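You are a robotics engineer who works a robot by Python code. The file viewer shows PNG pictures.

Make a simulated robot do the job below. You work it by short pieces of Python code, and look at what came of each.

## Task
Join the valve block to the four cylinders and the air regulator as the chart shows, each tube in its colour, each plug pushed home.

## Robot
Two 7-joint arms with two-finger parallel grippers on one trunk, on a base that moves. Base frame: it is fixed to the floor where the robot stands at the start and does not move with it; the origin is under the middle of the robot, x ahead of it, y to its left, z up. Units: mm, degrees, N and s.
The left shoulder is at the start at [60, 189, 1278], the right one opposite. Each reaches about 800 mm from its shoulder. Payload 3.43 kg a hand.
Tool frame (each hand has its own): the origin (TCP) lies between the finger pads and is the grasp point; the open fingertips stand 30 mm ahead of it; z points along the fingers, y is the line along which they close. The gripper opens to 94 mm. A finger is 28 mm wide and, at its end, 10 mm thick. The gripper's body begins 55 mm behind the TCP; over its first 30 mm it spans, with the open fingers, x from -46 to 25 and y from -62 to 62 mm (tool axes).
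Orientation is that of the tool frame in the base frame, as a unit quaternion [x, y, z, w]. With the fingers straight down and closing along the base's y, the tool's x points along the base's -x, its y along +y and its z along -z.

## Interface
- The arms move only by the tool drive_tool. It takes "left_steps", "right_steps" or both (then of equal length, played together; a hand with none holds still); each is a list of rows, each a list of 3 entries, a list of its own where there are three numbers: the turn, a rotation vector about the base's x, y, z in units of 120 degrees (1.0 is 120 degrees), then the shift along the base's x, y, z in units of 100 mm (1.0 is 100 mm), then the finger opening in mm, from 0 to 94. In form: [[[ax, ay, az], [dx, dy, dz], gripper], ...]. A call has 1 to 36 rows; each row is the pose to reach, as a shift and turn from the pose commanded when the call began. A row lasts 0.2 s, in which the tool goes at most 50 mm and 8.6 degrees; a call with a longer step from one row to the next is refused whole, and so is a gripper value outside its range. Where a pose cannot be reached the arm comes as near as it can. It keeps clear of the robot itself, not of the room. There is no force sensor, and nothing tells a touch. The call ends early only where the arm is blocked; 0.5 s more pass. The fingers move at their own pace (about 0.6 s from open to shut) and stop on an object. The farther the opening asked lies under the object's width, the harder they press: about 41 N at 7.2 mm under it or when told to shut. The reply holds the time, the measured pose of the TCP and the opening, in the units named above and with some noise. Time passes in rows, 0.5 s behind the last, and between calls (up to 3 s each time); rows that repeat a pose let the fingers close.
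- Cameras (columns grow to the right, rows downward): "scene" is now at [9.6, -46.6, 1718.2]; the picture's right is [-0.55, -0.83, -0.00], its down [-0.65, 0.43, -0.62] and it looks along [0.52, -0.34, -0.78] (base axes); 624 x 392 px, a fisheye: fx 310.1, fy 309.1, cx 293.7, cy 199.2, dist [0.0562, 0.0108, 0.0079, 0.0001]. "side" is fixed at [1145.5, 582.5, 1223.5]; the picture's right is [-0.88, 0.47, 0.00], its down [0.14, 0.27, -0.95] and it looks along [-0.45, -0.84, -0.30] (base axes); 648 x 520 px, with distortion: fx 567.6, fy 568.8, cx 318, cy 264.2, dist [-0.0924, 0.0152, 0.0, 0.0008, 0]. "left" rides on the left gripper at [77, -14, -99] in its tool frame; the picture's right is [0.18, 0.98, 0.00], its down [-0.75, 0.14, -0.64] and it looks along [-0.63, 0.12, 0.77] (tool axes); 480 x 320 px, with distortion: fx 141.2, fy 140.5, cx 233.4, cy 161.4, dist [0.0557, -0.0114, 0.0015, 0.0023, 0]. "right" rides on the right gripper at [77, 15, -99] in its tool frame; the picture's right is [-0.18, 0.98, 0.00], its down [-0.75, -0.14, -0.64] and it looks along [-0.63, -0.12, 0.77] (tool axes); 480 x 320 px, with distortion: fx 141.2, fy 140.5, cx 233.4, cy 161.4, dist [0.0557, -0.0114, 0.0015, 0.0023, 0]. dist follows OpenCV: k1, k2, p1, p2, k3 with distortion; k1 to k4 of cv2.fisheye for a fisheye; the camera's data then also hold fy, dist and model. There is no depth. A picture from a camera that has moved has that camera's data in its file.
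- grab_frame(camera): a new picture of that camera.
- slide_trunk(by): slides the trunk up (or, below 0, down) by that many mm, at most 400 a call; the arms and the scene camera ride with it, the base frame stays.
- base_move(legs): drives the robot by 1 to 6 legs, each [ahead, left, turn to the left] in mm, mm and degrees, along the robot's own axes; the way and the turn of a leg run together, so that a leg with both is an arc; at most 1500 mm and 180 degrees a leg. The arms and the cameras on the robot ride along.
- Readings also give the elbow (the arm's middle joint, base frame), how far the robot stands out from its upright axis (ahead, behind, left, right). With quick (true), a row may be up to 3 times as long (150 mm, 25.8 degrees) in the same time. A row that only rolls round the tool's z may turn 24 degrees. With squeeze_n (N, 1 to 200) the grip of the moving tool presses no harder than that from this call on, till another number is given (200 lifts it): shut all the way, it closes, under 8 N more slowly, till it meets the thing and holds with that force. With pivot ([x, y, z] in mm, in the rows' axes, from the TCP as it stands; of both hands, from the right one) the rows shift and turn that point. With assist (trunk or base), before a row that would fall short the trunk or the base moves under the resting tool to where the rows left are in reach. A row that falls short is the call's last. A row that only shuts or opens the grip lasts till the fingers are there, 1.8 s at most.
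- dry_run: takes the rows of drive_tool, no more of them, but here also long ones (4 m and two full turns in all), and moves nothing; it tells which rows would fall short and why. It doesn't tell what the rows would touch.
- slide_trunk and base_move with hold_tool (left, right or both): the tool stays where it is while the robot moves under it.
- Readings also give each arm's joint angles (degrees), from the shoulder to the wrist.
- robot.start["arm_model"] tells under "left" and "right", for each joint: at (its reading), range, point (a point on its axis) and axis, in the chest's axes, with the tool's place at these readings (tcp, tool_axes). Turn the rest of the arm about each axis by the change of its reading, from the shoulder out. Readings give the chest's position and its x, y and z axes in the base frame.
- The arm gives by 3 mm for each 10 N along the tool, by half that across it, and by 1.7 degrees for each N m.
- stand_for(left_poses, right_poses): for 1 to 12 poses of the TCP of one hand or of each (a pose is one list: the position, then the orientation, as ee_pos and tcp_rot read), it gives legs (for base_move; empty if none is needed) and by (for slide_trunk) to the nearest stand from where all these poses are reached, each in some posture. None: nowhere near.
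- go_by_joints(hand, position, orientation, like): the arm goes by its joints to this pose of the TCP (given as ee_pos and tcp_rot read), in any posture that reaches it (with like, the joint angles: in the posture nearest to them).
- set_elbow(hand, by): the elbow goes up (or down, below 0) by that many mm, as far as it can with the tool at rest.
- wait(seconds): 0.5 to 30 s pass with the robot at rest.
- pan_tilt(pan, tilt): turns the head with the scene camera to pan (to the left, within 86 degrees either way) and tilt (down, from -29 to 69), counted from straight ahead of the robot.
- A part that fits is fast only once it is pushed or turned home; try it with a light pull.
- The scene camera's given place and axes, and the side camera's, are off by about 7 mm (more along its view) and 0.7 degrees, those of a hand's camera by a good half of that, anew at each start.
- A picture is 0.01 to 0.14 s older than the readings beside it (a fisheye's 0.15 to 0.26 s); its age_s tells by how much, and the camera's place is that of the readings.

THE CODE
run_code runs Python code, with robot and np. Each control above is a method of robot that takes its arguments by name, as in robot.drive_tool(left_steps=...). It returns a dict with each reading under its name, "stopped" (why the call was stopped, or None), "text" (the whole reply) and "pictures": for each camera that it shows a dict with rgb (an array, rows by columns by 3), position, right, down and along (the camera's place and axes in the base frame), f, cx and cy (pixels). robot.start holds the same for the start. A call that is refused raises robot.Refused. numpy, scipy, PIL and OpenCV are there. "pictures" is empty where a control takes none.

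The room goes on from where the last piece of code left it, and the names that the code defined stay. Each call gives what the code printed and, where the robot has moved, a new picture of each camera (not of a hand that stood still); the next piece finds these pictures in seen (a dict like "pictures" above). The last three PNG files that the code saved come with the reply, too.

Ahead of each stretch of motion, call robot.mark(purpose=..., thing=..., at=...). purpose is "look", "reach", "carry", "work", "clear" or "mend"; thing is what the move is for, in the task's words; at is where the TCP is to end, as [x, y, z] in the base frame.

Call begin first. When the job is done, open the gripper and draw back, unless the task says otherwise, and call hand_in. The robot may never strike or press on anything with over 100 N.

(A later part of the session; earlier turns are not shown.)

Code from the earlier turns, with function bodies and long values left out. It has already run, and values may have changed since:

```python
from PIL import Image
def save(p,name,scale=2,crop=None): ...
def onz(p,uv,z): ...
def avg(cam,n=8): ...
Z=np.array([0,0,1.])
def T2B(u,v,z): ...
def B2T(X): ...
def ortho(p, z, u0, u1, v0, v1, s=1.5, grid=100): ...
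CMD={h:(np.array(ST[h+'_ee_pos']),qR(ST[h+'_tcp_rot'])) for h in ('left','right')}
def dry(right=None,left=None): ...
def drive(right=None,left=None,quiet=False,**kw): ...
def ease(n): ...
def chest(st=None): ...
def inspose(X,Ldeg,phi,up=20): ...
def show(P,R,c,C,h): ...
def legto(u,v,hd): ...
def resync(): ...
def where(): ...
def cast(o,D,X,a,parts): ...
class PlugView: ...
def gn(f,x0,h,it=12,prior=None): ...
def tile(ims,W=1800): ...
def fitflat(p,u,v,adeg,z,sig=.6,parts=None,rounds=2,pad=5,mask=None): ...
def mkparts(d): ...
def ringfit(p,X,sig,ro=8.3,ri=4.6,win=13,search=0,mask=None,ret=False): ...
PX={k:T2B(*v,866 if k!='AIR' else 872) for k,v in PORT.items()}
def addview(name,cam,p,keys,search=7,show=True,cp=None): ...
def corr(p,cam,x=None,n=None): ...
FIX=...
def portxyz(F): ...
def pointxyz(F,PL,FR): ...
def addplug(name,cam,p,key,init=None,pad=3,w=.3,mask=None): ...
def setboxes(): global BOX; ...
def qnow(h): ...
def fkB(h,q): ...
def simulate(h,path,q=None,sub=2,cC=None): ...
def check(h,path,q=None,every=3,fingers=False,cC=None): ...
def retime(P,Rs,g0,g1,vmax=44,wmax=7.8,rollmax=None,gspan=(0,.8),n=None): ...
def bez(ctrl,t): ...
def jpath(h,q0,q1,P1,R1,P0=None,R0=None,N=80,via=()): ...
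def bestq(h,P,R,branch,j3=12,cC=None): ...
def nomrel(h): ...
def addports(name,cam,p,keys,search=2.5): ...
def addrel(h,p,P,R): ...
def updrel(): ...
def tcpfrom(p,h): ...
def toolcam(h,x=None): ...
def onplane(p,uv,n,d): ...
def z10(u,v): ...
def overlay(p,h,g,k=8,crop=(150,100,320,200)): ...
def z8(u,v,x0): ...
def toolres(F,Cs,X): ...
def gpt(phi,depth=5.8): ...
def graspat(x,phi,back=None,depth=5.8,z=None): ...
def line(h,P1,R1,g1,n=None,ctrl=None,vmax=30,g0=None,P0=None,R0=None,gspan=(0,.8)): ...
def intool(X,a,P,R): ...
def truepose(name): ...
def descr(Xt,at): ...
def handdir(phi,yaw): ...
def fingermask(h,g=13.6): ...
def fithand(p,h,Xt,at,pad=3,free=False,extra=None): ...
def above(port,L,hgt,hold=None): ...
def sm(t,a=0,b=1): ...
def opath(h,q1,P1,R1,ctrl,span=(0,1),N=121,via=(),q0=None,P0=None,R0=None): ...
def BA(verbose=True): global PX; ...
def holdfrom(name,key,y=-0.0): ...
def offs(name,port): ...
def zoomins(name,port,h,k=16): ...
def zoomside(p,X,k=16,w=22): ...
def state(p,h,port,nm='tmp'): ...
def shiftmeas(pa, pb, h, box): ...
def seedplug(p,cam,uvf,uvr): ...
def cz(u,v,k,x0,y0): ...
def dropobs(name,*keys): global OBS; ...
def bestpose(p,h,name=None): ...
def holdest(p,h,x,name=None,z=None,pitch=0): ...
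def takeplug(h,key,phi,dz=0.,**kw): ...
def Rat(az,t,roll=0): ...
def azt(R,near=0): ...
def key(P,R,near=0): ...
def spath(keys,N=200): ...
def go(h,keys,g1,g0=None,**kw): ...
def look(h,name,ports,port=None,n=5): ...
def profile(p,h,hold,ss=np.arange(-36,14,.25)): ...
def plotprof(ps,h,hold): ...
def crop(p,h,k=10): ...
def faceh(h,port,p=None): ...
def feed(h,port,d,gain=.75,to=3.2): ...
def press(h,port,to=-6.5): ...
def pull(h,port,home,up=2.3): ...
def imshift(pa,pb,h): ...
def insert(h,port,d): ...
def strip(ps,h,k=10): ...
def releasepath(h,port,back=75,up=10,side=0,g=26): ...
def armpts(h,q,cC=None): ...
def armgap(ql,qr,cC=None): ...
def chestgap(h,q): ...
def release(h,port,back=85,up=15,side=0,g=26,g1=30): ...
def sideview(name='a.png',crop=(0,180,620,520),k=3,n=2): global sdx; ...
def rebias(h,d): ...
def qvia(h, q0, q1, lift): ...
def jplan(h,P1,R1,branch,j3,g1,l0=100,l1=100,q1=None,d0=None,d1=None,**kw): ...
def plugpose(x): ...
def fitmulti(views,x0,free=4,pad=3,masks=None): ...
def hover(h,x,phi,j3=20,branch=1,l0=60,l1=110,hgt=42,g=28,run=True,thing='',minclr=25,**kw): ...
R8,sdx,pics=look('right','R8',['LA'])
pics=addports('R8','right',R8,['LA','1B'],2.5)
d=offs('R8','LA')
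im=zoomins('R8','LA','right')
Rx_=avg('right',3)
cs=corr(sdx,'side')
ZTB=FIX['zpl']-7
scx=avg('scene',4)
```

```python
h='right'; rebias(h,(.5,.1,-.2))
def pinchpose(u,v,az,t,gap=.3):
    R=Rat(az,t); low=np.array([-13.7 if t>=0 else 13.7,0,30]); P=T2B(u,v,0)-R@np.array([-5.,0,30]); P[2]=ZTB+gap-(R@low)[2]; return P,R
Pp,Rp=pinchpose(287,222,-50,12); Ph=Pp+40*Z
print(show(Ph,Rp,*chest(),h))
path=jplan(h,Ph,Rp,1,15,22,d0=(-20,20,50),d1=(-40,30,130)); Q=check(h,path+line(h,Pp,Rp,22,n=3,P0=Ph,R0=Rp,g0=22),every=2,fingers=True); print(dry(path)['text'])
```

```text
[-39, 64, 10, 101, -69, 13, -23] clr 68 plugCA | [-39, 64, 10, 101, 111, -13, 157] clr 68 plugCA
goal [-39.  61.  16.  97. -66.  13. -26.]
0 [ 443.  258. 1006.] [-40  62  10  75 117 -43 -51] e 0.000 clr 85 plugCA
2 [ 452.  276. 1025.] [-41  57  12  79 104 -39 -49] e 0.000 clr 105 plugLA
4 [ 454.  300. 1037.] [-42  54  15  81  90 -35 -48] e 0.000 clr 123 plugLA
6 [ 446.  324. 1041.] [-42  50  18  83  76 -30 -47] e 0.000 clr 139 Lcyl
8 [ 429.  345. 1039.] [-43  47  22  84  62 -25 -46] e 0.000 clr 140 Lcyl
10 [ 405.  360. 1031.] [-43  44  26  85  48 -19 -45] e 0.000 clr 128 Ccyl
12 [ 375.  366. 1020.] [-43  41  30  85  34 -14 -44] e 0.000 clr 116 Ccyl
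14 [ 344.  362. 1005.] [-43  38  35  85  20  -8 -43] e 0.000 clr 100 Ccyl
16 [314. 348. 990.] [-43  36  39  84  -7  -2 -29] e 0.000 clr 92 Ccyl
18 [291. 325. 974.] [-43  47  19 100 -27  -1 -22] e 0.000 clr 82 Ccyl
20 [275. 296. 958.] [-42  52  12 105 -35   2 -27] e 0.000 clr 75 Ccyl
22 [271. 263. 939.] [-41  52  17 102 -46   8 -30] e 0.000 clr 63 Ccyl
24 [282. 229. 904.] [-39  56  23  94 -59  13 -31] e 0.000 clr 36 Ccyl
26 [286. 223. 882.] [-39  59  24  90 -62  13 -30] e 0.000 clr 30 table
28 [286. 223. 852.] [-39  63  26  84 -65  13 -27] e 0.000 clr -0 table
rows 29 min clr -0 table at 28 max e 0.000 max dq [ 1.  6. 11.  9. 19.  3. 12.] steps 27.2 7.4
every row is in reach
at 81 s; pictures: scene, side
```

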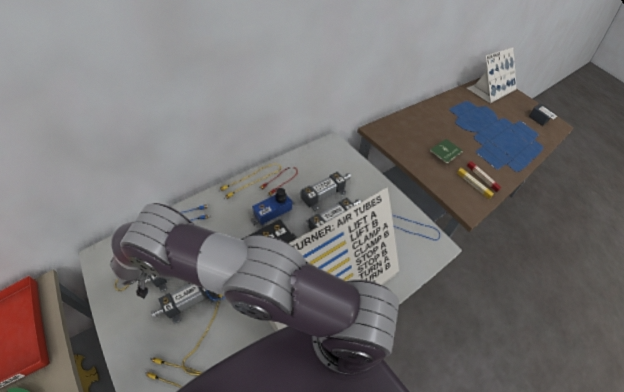

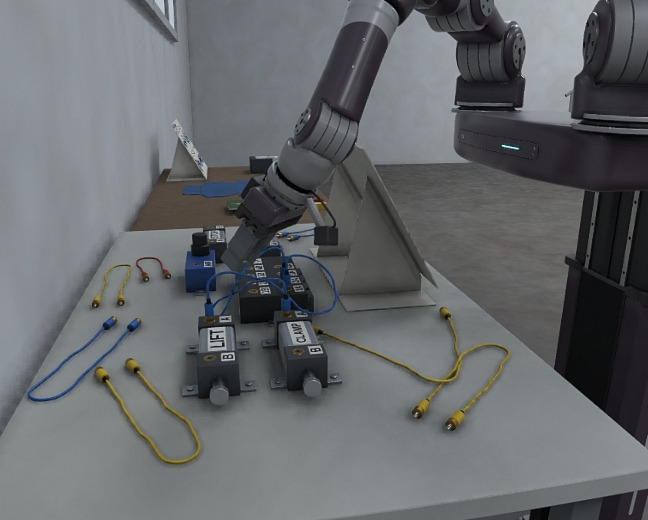

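```python
ps=avg('scene',3); save(ps,'sc.png',2)
sideview('sd.png',None,2,3) if False else None
```

```text
save (p, name, scale=2, crop=None)
Kmat (p)
Rcam (p)
rays (p, uv)
proj (p, X)
onz (p, uv, z)
tri (obs)
avg (cam, n=8)
s3 (u, v)
d3 (u, v)
T2B (u, v, z)
B2T (X)
ortho (p, z, u0, u1, v0, v1, s=1.5, grid=100)
toolR (a, phi)
pose (p, R)
c3 (u, v)
Rz (d)
Ry (d)
Rx (d)
Rax (a, d)
qR (q)
ang (Ra, Rb)
upd (r)
mkrows (h, path)
steps (h, path)
dry (right=None, left=None)
meas (h='right')
drive (right=None, left=None, quiet=False, **kw)
ease (n)
slerp (Ra, Rb, s)
camrel (p, h)
handcam (P, R, h='right')
grabs (cam, n=4)
chest (st=None)
jac (arm, q)
dls (arm, q, p, R, it=20, W=None)
sd_box (X, b)
sd_chart (X)
env (Xt, r)
boxpts (x0, x1, y0, y1, z0, z1, st=14)
fingerpts (g)
clear (q, c, C, h='right', g=30, fingers=False)
stand (u, v, hd, dz=0)
ik_all (P, R, c, C, h='right', j3s=(-20, -5, 10, 25, 40, 55, 70))
tdir (deg)
gpt (phi, depth=5.8)
pickpose (Xg, adeg, phi, depth=7)
insR (Ldeg, phi)
inspose (X, Ldeg, phi, up=20)
show (P, R, c, C, h)
legto (u, v, hd)
resync ()
where ()
cast (o, D, X, a, parts)
gn (f, x0, h, it=12, prior=None)
tile (ims, W=1800)
fitflat (p, u, v, adeg, z, sig=0.6, parts=None, rounds=2, pad=5, mask=None)
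mkparts (d)
f (y)
ringfit (p, X, sig, ro=9.4, ri=5.6, win=14, search=0, mask=None, ret=False)
addview (name, cam, p, keys, search=7, show=True, cp=None)
corr (p, cam, x=None, n=None)
portxyz (F)
pointxyz (F, PL, FR)
addplug (name, cam, p, key, init=None, pad=3, w=0.3, mask=None)
BA (verbose=True)
setboxes ()
qnow (h)
fkB (h, q)
simulate (h, path, q=None, sub=2, cC=None)
check (h, path, q=None, every=3, fingers=False, cC=None)
retime (P, Rs, g0, g1, vmax=44, wmax=7.8, rollmax=None, gspan=(0, 0.8), n=None)
bez (ctrl, t)
jpath (h, q0, q1, P1, R1, P0=None, R0=None, N=80, via=())
bestq (h, P, R, branch, j3=12, cC=None)
graspat (x, phi, back=None, depth=5.8, z=None)
tcpfrom (p, h)
nomrel (h)
addports (name, cam, p, keys, search=2.5)
addrel (h, p, P, R)
updrel ()
toolcam (h, x=None)
onplane (p, uv, n, d)
z10 (u, v)
overlay (p, h, g, k=8, crop=(150, 100, 320, 200))
z8 (u, v, x0)
toolres (F, Cs, X)
line (h, P1, R1, g1, n=None, ctrl=None, vmax=30, g0=None, P0=None, R0=None, gspan=(0, 0.8))
intool (X, a, P, R)
truepose (name)
descr (Xt, at)
handdir (phi, yaw)
fithand (p, h, Xt, at, pad=3, free=False, extra=None)
fingermask (h, g=13.6)
above (port, L, hgt, hold=None)
sm (t, a=0, b=1)
opath (h, q1, P1, R1, ctrl, span=(0, 1), N=121, via=(), q0=None, P0=None, R0=None)
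holdfrom (name, key, y=-0.0)
offs (name, port)
zoomins (name, port, h, k=16)
zoomside (p, X, k=16, w=22)
state (p, h, port, nm='tmp')
shiftmeas (pa, pb, h, box)
seedplug (p, cam, uvf, uvr)
cz (u, v, k, x0, y0)
dropobs (name, *keys)
bestpose (p, h, name=None)
holdest (p, h, x, name=None, z=None, pitch=0)
takeplug (h, key, phi, dz=0.0, **kw)
Rat (az, t, roll=0)
azt (R, near=0)
key (P, R, near=0)
spath (keys, N=200)
go (h, keys, g1, g0=None, **kw)
look (h, name, ports, port=None, n=5)
profile (p, h, hold, ss=array([-36. , -35.8, -35.5, -35.2, -35. , -34.8, -34.5, -34.2, -34. , -33.8, -33.5, -33.2, -33. , -32.8, -32.5, -32.2, -32. , -31.8, -31.5, -31.2, -31. ,
       -30.8, -30.5, -30.2, -30. , -29.8, -29.5, -29.2, -29. , -28.8, -28.5, -28.2, -28. , -27.8, -27.5, -27.2, -27. , -26.8, -26.5, -26.2, -26. , -25.8,
       -25.5, -25.2, -25. , -24.8, -24.5, -24.2, -24. , -23.8, -23.5, -23.2, -23. , -22.8, -22.5, -22.2, -22. , -21.8, -21.5, -21.2, -21. , -20.8, -20.5,
       -20.2, -20. , -19.8, -19.5, -19.2, -19. , -18.8, -18.5, -18.2, -18. , -17.8, -17.5, -17.2, -17. , -16.8, -16.5, -16.2, -16. , -15.8, -15.5, -15.2,
       -15. , -14.8, -14.5, -14.2, -14. , -13.8, -13.5, -13.2, -13. , -12.8, -12.5, -12.2, -12. , -11.8, -11.5, -11.2, -11. , -10.8, -10.5, -10.2, -10. ,
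        -9.8,  -9.5,  -9.2,  -9. ,  -8.8,  -8.5,  -8.2,  -8. ,  -7.8,  -7.5,  -7.2,  -7. ,  -6.8,  -6.5,  -6.2,  -6. ,  -5.8,  -5.5,  -5.2,  -5. ,  -4.8,
        -4.5,  -4.2,  -4. ,  -3.8,  -3.5,  -3.2,  -3. ,  -2.8,  -2.5,  -2.2,  -2. ,  -1.8,  -1.5,  -1.2,  -1. ,  -0.8,  -0.5,  -0.2,   0. ,   0.2,   0.5,
         0.8,   1. ,   1.2,   1.5,   1.8,   2. ,   2.2,   2.5,   2.8,   3. ,   3.2,   3.5,   3.8,   4. ,   4.2,   4.5,   4.8,   5. ,   5.2,   5.5,   5.8,
         6. ,   6.2,   6.5,   6.8,   7. ,   7.2,   7.5,   7.8,   8. ,   8.2,   8.5,   8.8,   9. ,   9.2,   9.5,   9.8,  10. ,  10.2,  10.5,  10.8,  11. ,
        11.2,  11.5,  11.8,  12. ,  12.2,  12.5,  12.8,  13. ,  13.2,  13.5,  13.8]))
plotprof (ps, h, hold)
crop (p, h, k=10)
faceh (h, port, p=None)
feed (h, port, d, gain=0.75, to=3.2)
press (h, port, to=-6.5)
pull (h, port, home, up=2.3)
imshift (pa, pb, h)
insert (h, port, d)
strip (ps, h, k=10)
releasepath (h, port, back=75, up=10, side=0, g=26)
armpts (h, q, cC=None)
armgap (ql, qr, cC=None)
chestgap (h, q)
release (h, port, back=85, up=15, side=0, g=26, g1=30)
sideview (name='a.png', crop=(0, 180, 620, 520), k=3, n=2)
rebias (h, d)
qvia (h, q0, q1, lift)
jplan (h, P1, R1, branch, j3, g1, l0=100, l1=100, q1=None, d0=None, d1=None, **kw)
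plugpose (x)
fitmulti (views, x0, free=4, pad=3, masks=None)
pinchpose (u, v, az, t, gap=0.3)
at 81 s; pictures: sc.png
```

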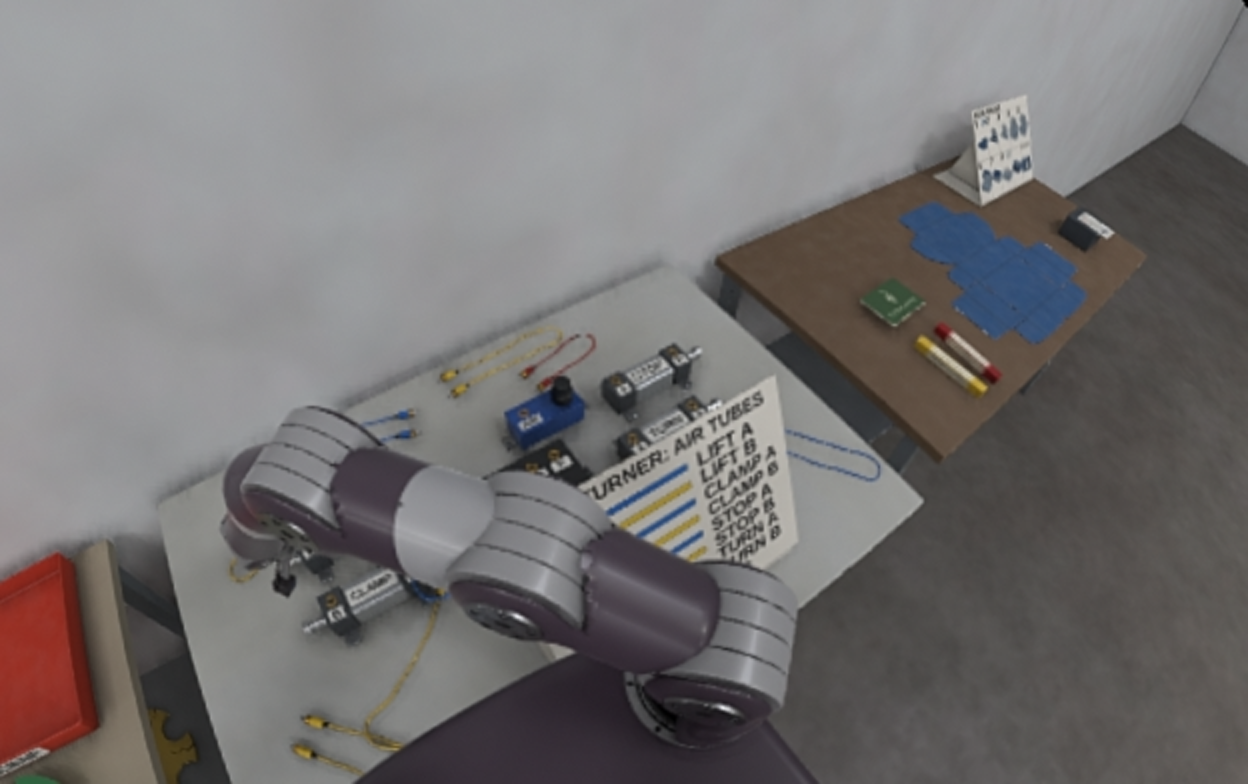

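```python
sideview('a.png',(0,180,648,520),3,3)
p=avg('right',4); save(p,'b.png',3)
print(where(), B2T(CMD['right'][0]), B2T(path[-1][0]), len(path))
```

```text
(np.float64(-85.0), np.float64(212.6), 0.2, 1280.3) [ 441.8  254.1 1000.2] [286.1 223.  892.2] 26
at 81 s; pictures: a.png, b.png
```

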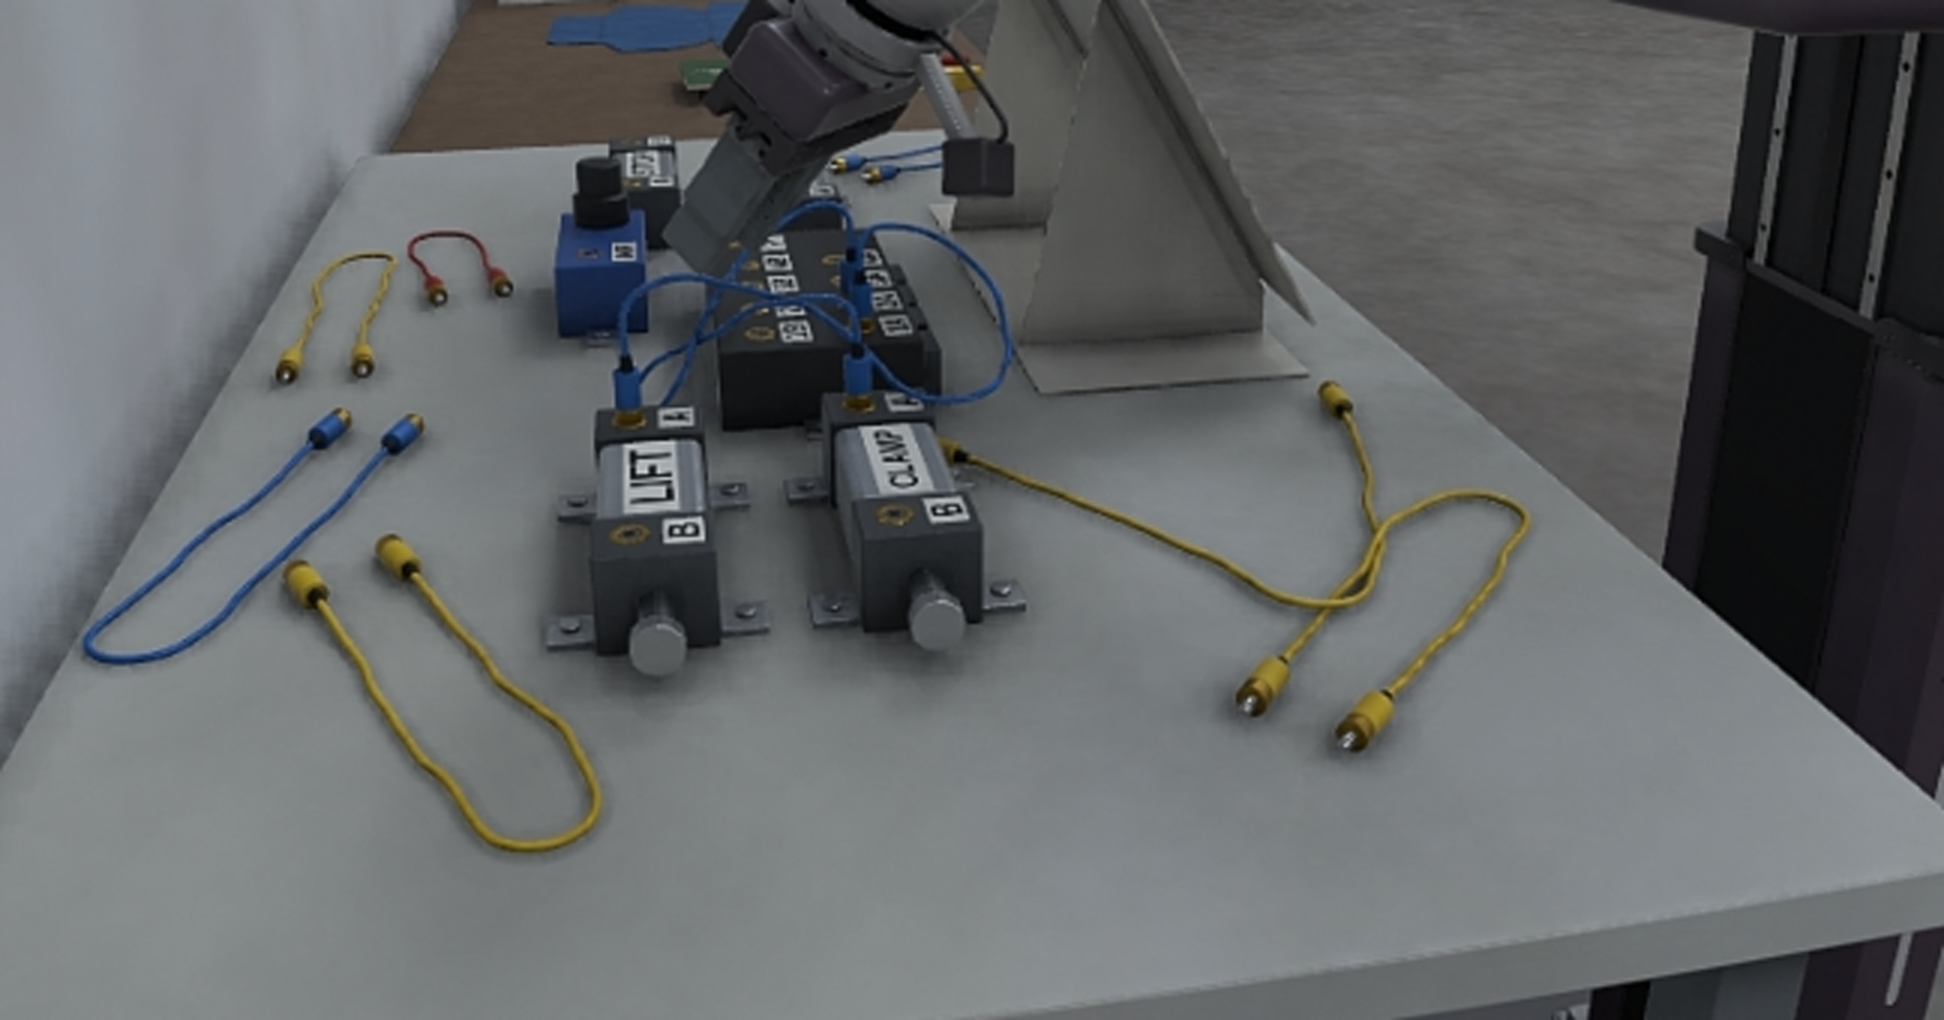

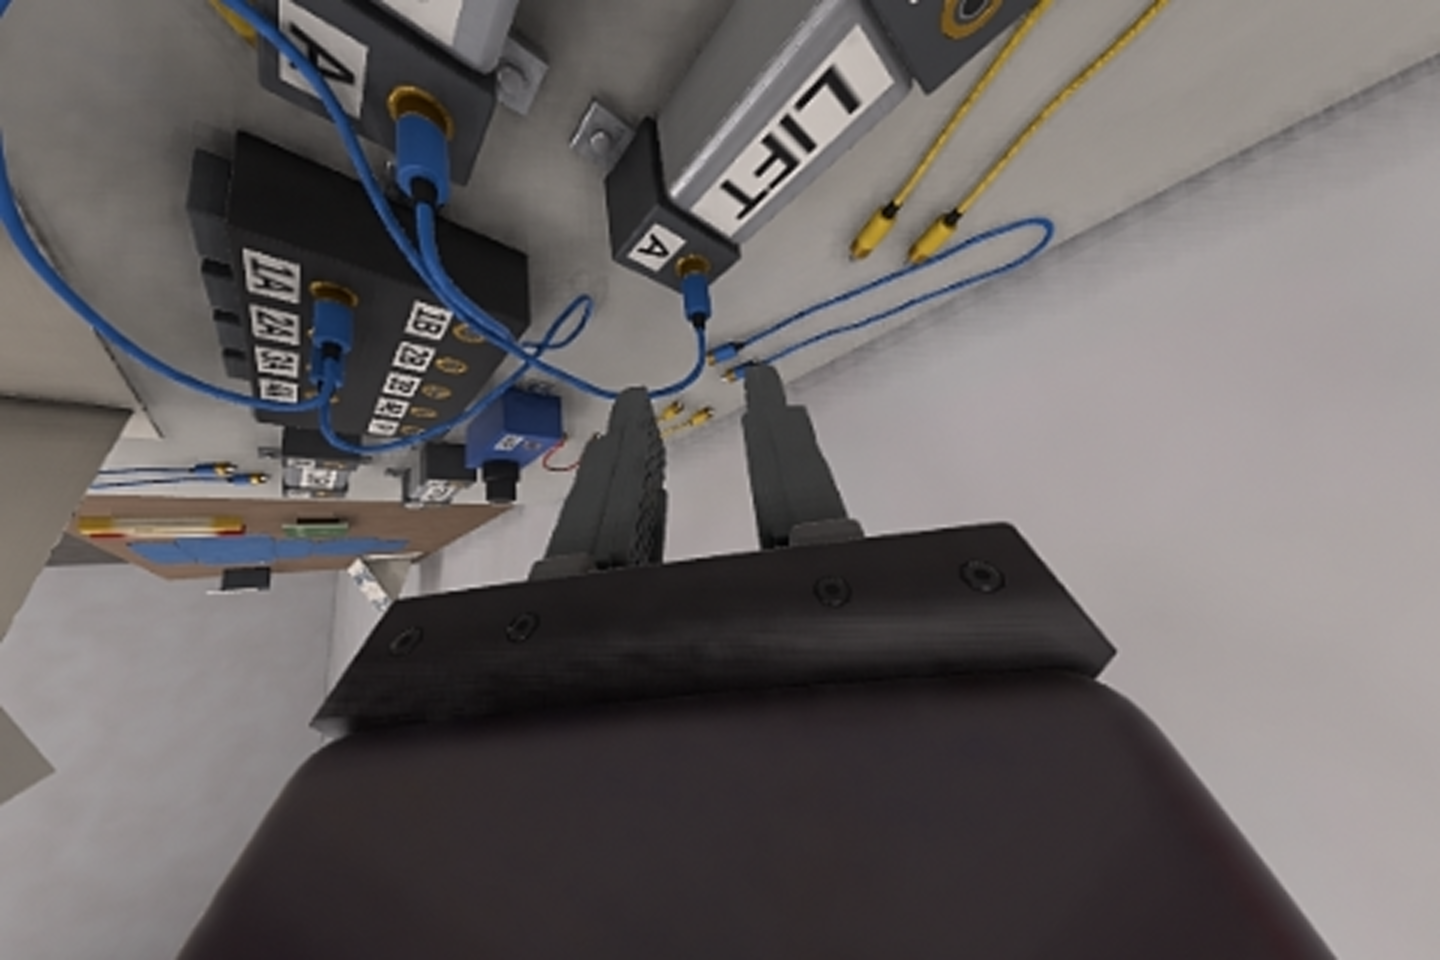

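```python
Pp,Rp=pinchpose(287,222,-50,12)
Q=check('right',path,fingers=True,every=4); t=dry(right=path)['text']; print(t)
if t.startswith('every'):
    robot.mark(purpose='mend',thing='yellow tube whose plug lies against CLAMP',at=Pp.tolist())
    drive(right=path)
    p=avg('right',4); save(p,'b.png',3)
    Image.fromarray(ortho(corr(p,'right'),ZTB+2,200,400,100,320,4,20)).save('c.png')
    sideview('a.png',(200,180,560,480),4,2)
```

```text
0 [ 443.  258. 1006.] [-40  62  10  75 117 -43 -51] e 0.000 clr 85 plugCA
4 [ 454.  300. 1037.] [-42  54  15  81  90 -35 -48] e 0.000 clr 123 plugLA
8 [ 429.  345. 1039.] [-43  47  22  84  62 -25 -46] e 0.000 clr 140 Lcyl
12 [ 375.  366. 1020.] [-43  41  30  85  34 -14 -44] e 0.000 clr 116 Ccyl
16 [314. 348. 990.] [-43  36  39  84  -7  -2 -29] e 0.000 clr 92 Ccyl
20 [275. 296. 958.] [-42  52  12 105 -35   2 -27] e 0.000 clr 75 Ccyl
24 [282. 229. 904.] [-39  56  23  94 -59  13 -31] e 0.000 clr 36 Ccyl
25 [286. 223. 892.] [-39  58  23  92 -61  14 -31] e 0.000 clr 31 Ccyl
rows 26 min clr 31 Ccyl at 25 max e 0.000 max dq [ 1.  6. 11.  9. 19.  3. 12.] steps 27.2 7.4
every row is in reach
right T [286.9 222.3 891.7] err(uvz) [0.81, -0.72, -0.45] ang 0.35 w 22.8 q [-38.9, 42.1, 54.9, 67.7, -38.9, 19.2, -53.4] chest z 1280.8
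at 86 s; pictures: scene, right, side, b.png, c.png, a.png
```

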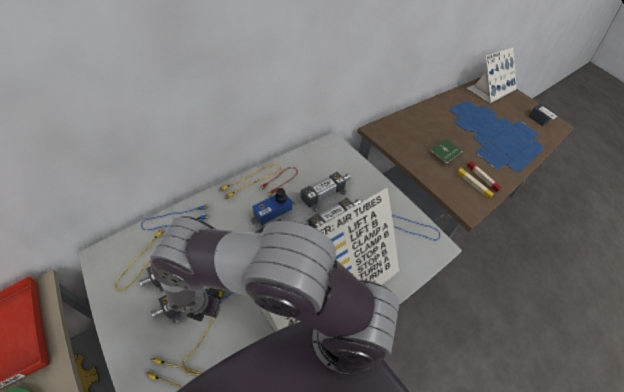

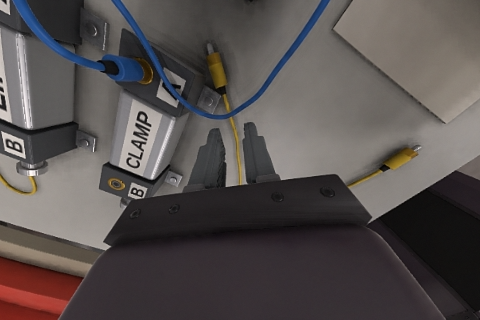

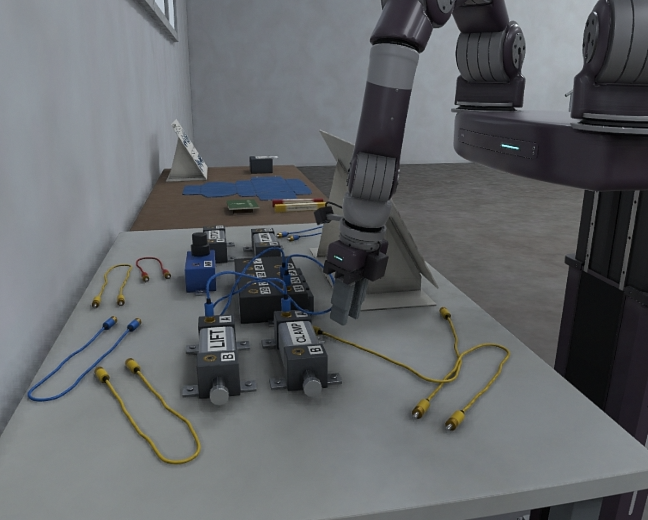

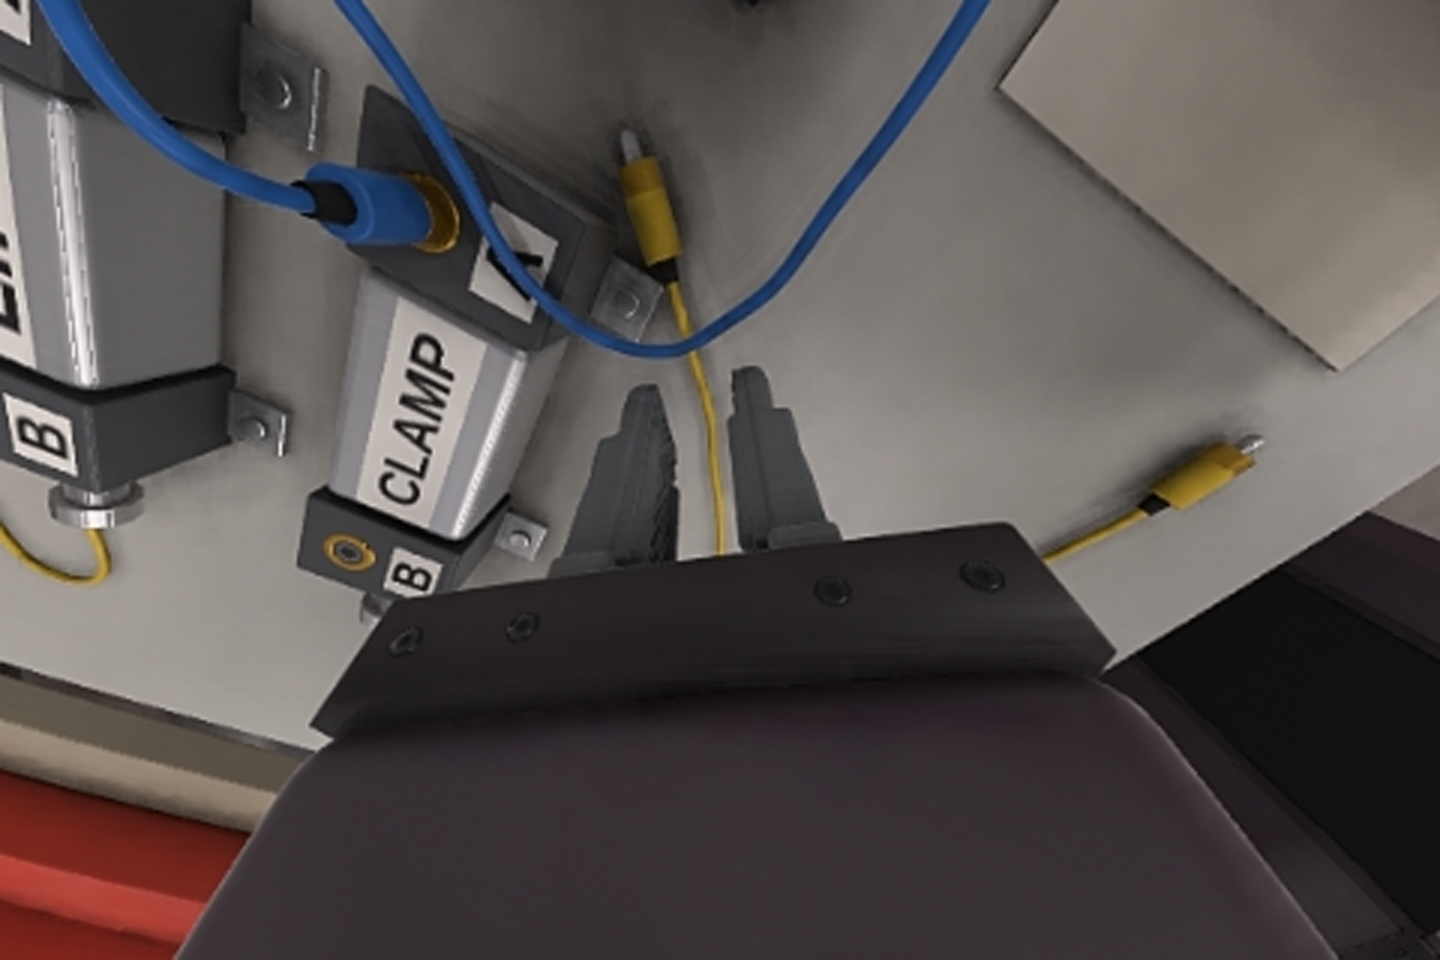

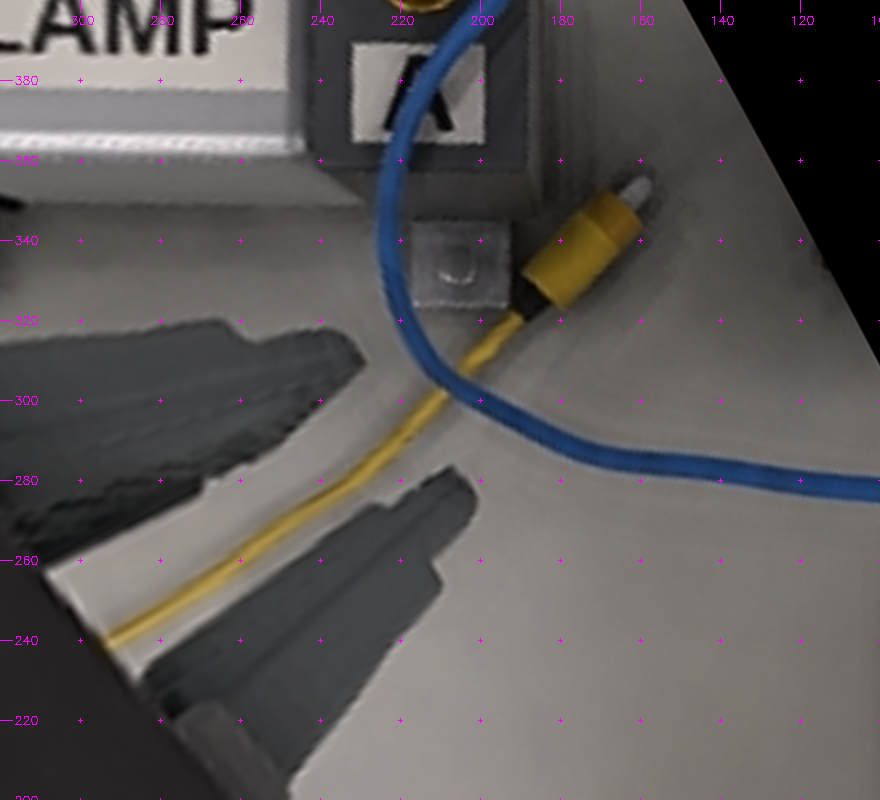

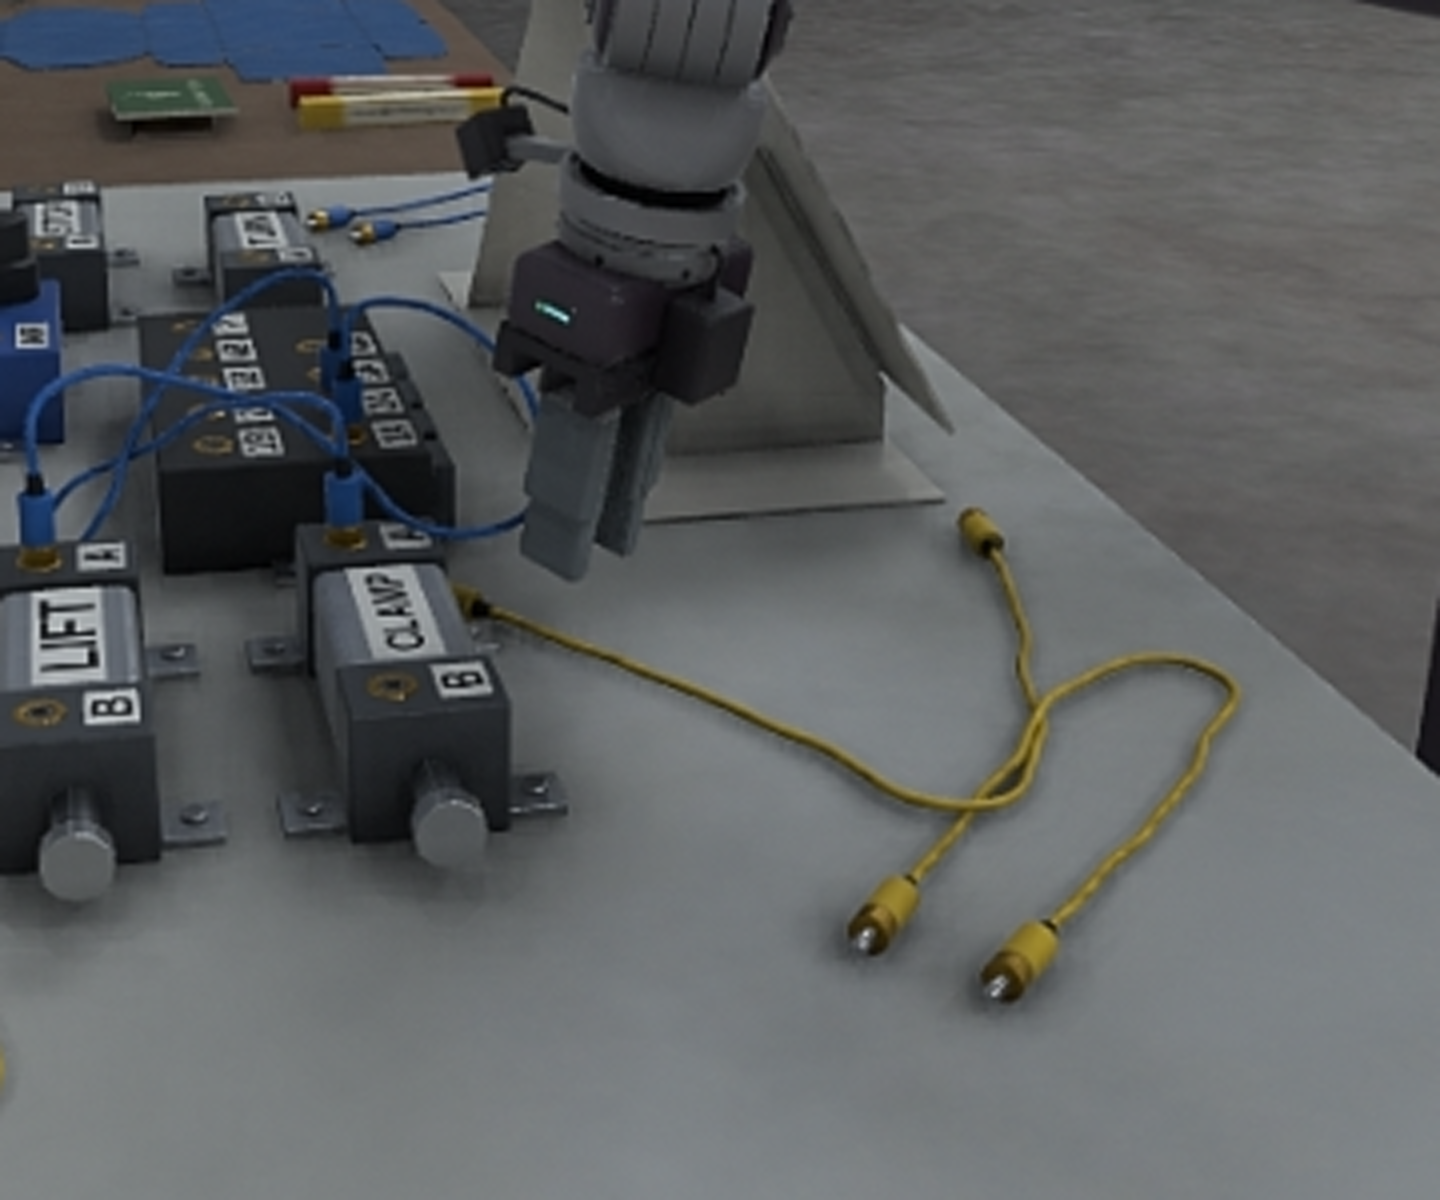

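```python
Pp,Rp=pinchpose(286.5,223.5,-50,12,gap=.6)
path=line('right',Pp,Rp,18,n=4)+[(Pp,Rp,0)]
Q=check('right',path,fingers=True,every=2)
drive(right=path)
p=avg('right',4); save(p,'b.png',4,(140,0,340,200))
sideview('a.png',(270,270,420,380),8,2)
```

```text
0 [286. 223. 886.] [-39  43  55  66 -40  19 -53] e 0.000 clr 32 Ccyl
2 [286. 224. 858.] [-39  49  55  61 -41  18 -51] e 0.000 clr 6 table
4 [286. 225. 852.] [-39  50  55  60 -41  18 -51] e 0.000 clr 0 table
rows 5 min clr 0 table at 3 max e 0.000 max dq [0. 3. 0. 3. 1. 0. 1.] steps 13.9 0.0
right T [285.8 224.5 853.2] err(uvz) [0.13, -0.08, 0.75] ang 0.49 w 2.8 q [-39.3, 50.4, 54.7, 60.9, -40.7, 18.5, -51.2] chest z 1280.8
at 88 s; pictures: scene, right, side, b.png, a.png
```

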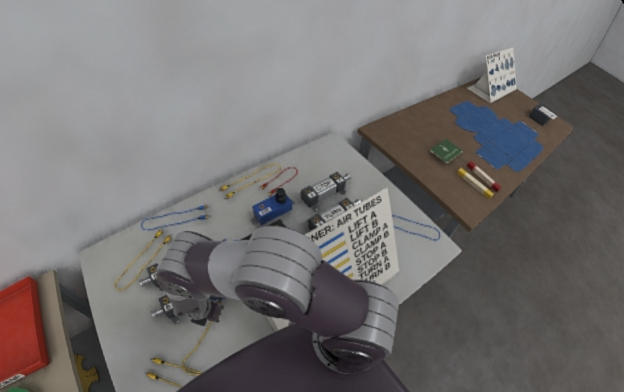

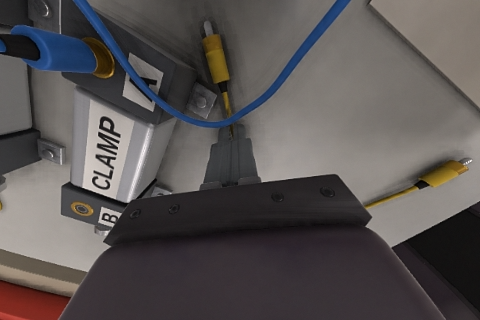

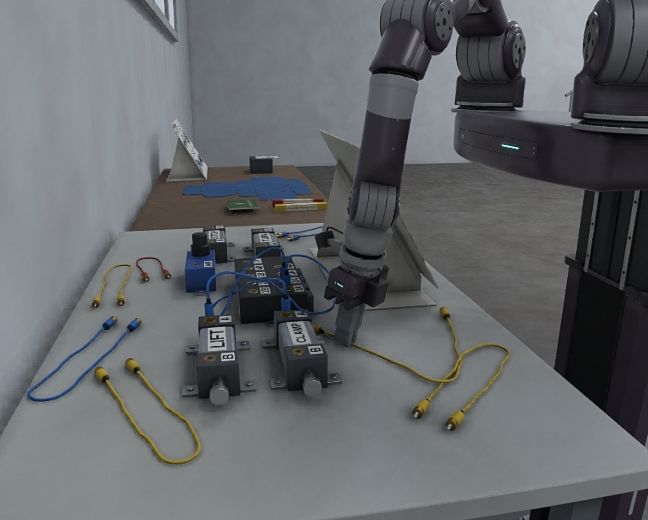

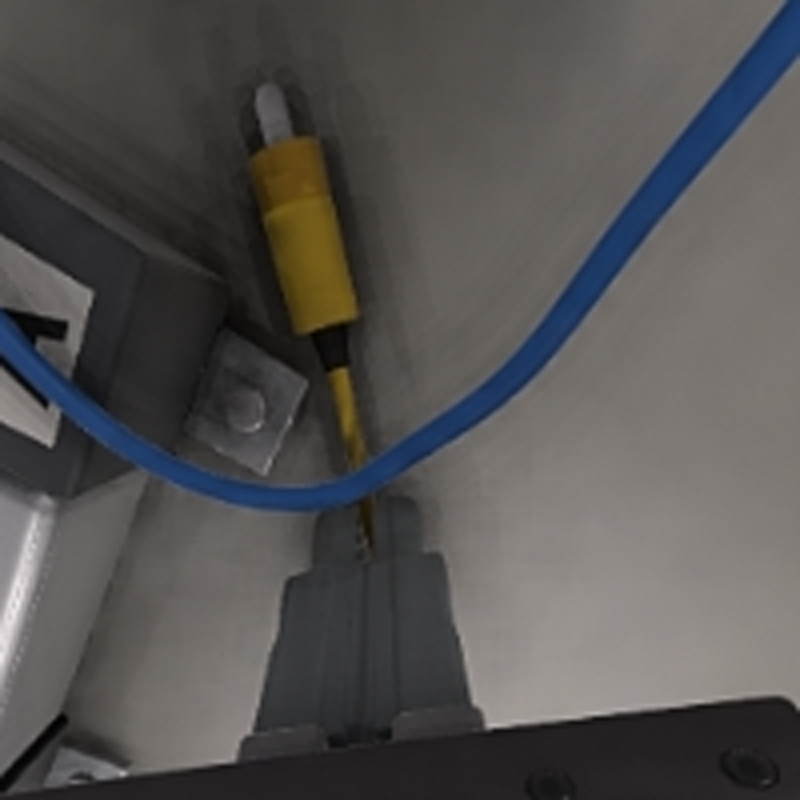

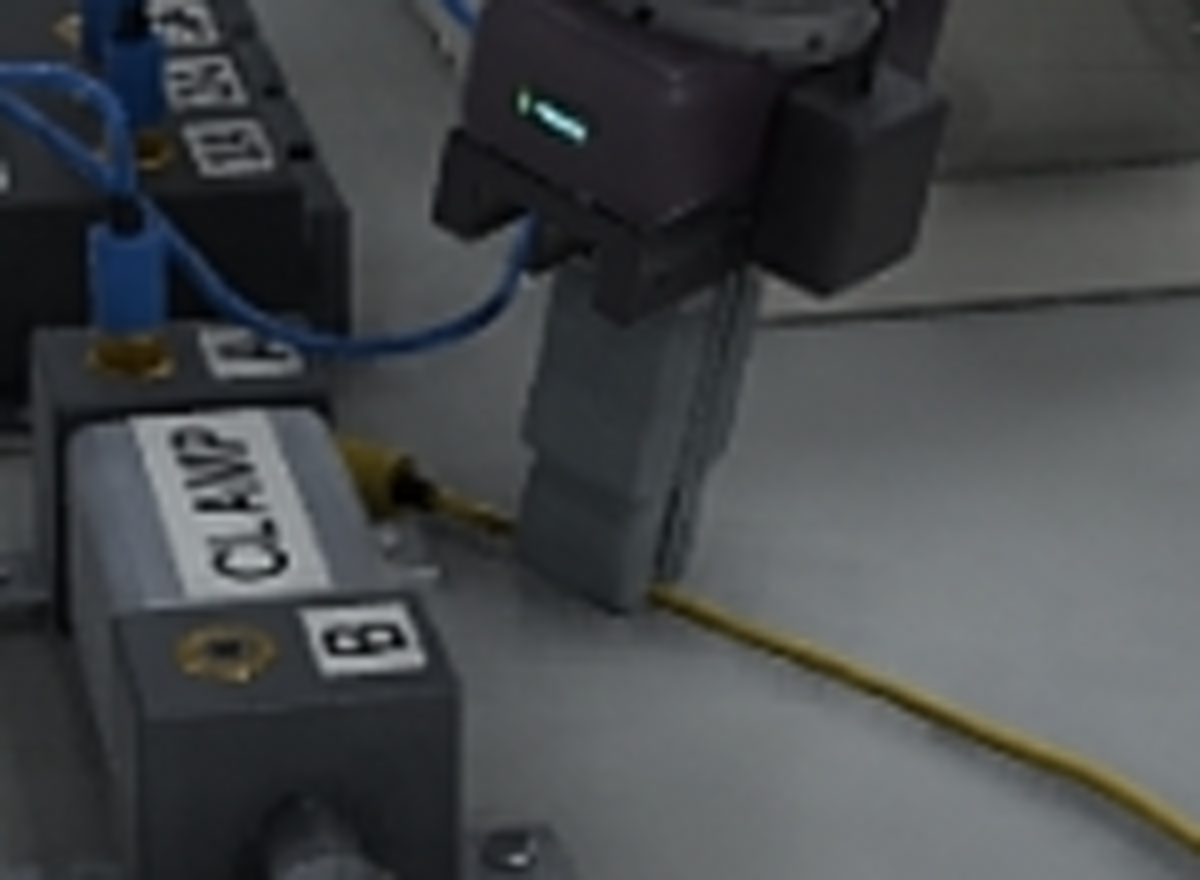

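```python
cC=chest()
for x in ([265,215,-34],[265,215,-45],[275,225,-30],[270,205,-25],[280,215,-20],[270,200,-10]):
    for phi in (38,42):
        print(x,phi,'R',show(*graspat(x,phi),*cC,'right'),' L',show(*graspat(x,phi),*cC,'left'))
for L in (-180,-165,-150,-135,-120,-90,135):
    print('CB',L,show(*inspose(PX['CB'],L,42),*cC,'right'))
```

```text
[265, 215, -34] 38 R [-67, 85, 10, 91, -84, 51, 7] clr 37 table | [-67, 92, -5, 99, 96, -51, -172] clr 37 table  L --
[265, 215, -34] 42 R [-65, 82, 10, 93, -86, 47, 8] clr 44 table | [-65, 82, 10, 93, 94, -47, -172] clr 44 table  L --
[265, 215, -45] 38 R [-65, 85, 10, 82, -68, 53, -3] clr 37 table | [-65, 72, 40, 60, 116, -55, 170] clr 37 table  L [-19, 92, 10, 117, -20, -89, 163] clr 37 table
[265, 215, -45] 42 R [-63, 83, 10, 86, -70, 48, -2] clr 44 table | [-63, 69, 40, 63, 114, -51, 171] clr 44 table  L [-20, 89, 10, 119, -18, -84, 165] clr 44 table
[275, 225, -30] 38 R [-66, 85, 10, 91, -88, 52, 7] clr 37 table | [-66, 92, -5, 99, 91, -52, -172] clr 37 table  L --
[275, 225, -30] 42 R [-64, 82, 10, 93, -91, 48, 8] clr 44 table | [-64, 90, -5, 102, 88, -48, -171] clr 44 table  L --
[270, 205, -25] 38 R [-66, 85, 10, 98, -100, 53, 17] clr 37 table | [-66, 85, 10, 98, 80, -53, -163] clr 37 table  L [-45, 92, 10, 117, 15, -89, -168] clr 37 table
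[270, 205, -25] 42 R [-64, 83, 10, 101, -103, 50, 18] clr 44 table | [-64, 83, 10, 101, 77, -50, -162] clr 44 table  L [-44, 89, 10, 118, 14, -84, -169] clr 44 table
[280, 215, -20] 38 R [-64, 85, 10, 99, -106, 55, 17] clr 37 table | [-64, 85, 10, 99, 74, -55, -163] clr 37 table  L [-45, 91, 10, 116, 20, -86, -165] clr 37 table
[280, 215, -20] 42 R [-62, 83, 10, 101, -109, 51, 18] clr 44 table | [-62, 83, 10, 101, 71, -51, -162] clr 44 table  L [-44, 88, 10, 117, 18, -81, -166] clr 44 table
[270, 200, -10] 38 R [-64, 87, 10, 108, 59, -62, -153] clr 37 table  L [-59, 89, 10, 112, 38, -75, -156] clr 37 table
[270, 200, -10] 42 R [-61, 61, 55, 79, -119, 54, 17] clr 44 table | [-61, 85, 10, 110, 55, -59, -153] clr 44 table  L [-57, 86, 10, 114, 35, -71, -157] clr 44 table
CB -180 [-51, 72, 10, 88, -119, 37, 167] clr 72 Ccyl | [-51, 72, 10, 88, 61, -37, -13] clr 72 Ccyl
CB -165 [-46, 56, 40, 74, -141, 34, 171] clr 63 Ccyl | [-46, 71, 10, 95, 34, -39, -3] clr 63 Ccyl
CB -150 [-40, 71, 10, 99, 10, -41, 0] clr 47 plugCA
CB -135 [-33, 71, 10, 98, -12, -41, 0] clr 31 plugCA
CB -120 [-27, 57, 40, 74, 140, 34, -171] clr 32 plugCA | [-27, 71, 10, 95, -36, -39, 4] clr 32 plugCA
CB -90 [-20, 75, 10, 77, 88, 39, -152] clr 8 plugCA | [-20, 75, 10, 77, -92, -39, 28] clr 8 plugCA
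CB 135 [-55, 86, 10, 44, 131, -61, -47] clr 70 Ccyl
at 88 s; pictures: none, as the robot has not moved
```

```python
P1,R1=pinchpose(203,268,-38,12,gap=1.5)
k1=key(P1,R1,-38)
path=go('right',[(262,229,857,-47,12),(230,248,857,-42,12),k1[:5]],0,vmax=22)
Q=check('right',path,fingers=True,every=2); t=dry(right=path)['text']; print(t)
if t.startswith('every'):
    robot.mark(purpose='mend',thing='draw the yellow plug clear of CLAMP',at=P1.tolist())
    drive(right=path+[(P1,R1,28)])
    p=avg('right',4); save(p,'b.png',4,(140,0,340,200))
    sideview('a.png',(270,270,560,450),5,2)
```

```text
0 [280. 225. 854.] [-40  49  57  61 -43  18 -50] e 0.000 clr 2 table
2 [249. 235. 857.] [-44  44  63  61 -47  16 -45] e 0.000 clr 5 table
4 [218. 256. 856.] [-50  42  66  61 -48  16 -42] e 0.000 clr 4 table
6 [202. 269. 853.] [-54  43  66  60 -48  16 -41] e 0.000 clr 1 table
rows 7 min clr 1 table at 6 max e 0.000 max dq [3. 3. 3. 1. 2. 1. 2.] steps 18.4 2.5
every row is in reach
right T [200.6 269.4 854.4] err(uvz) [-1.34, 0.59, 1.05] ang 0.09 w 27.6 q [-54.3, 42.9, 65.6, 61.1, -47.6, 16.1, -40.9] chest z 1280.8
at 90 s; pictures: scene, right, side, b.png, a.png
```

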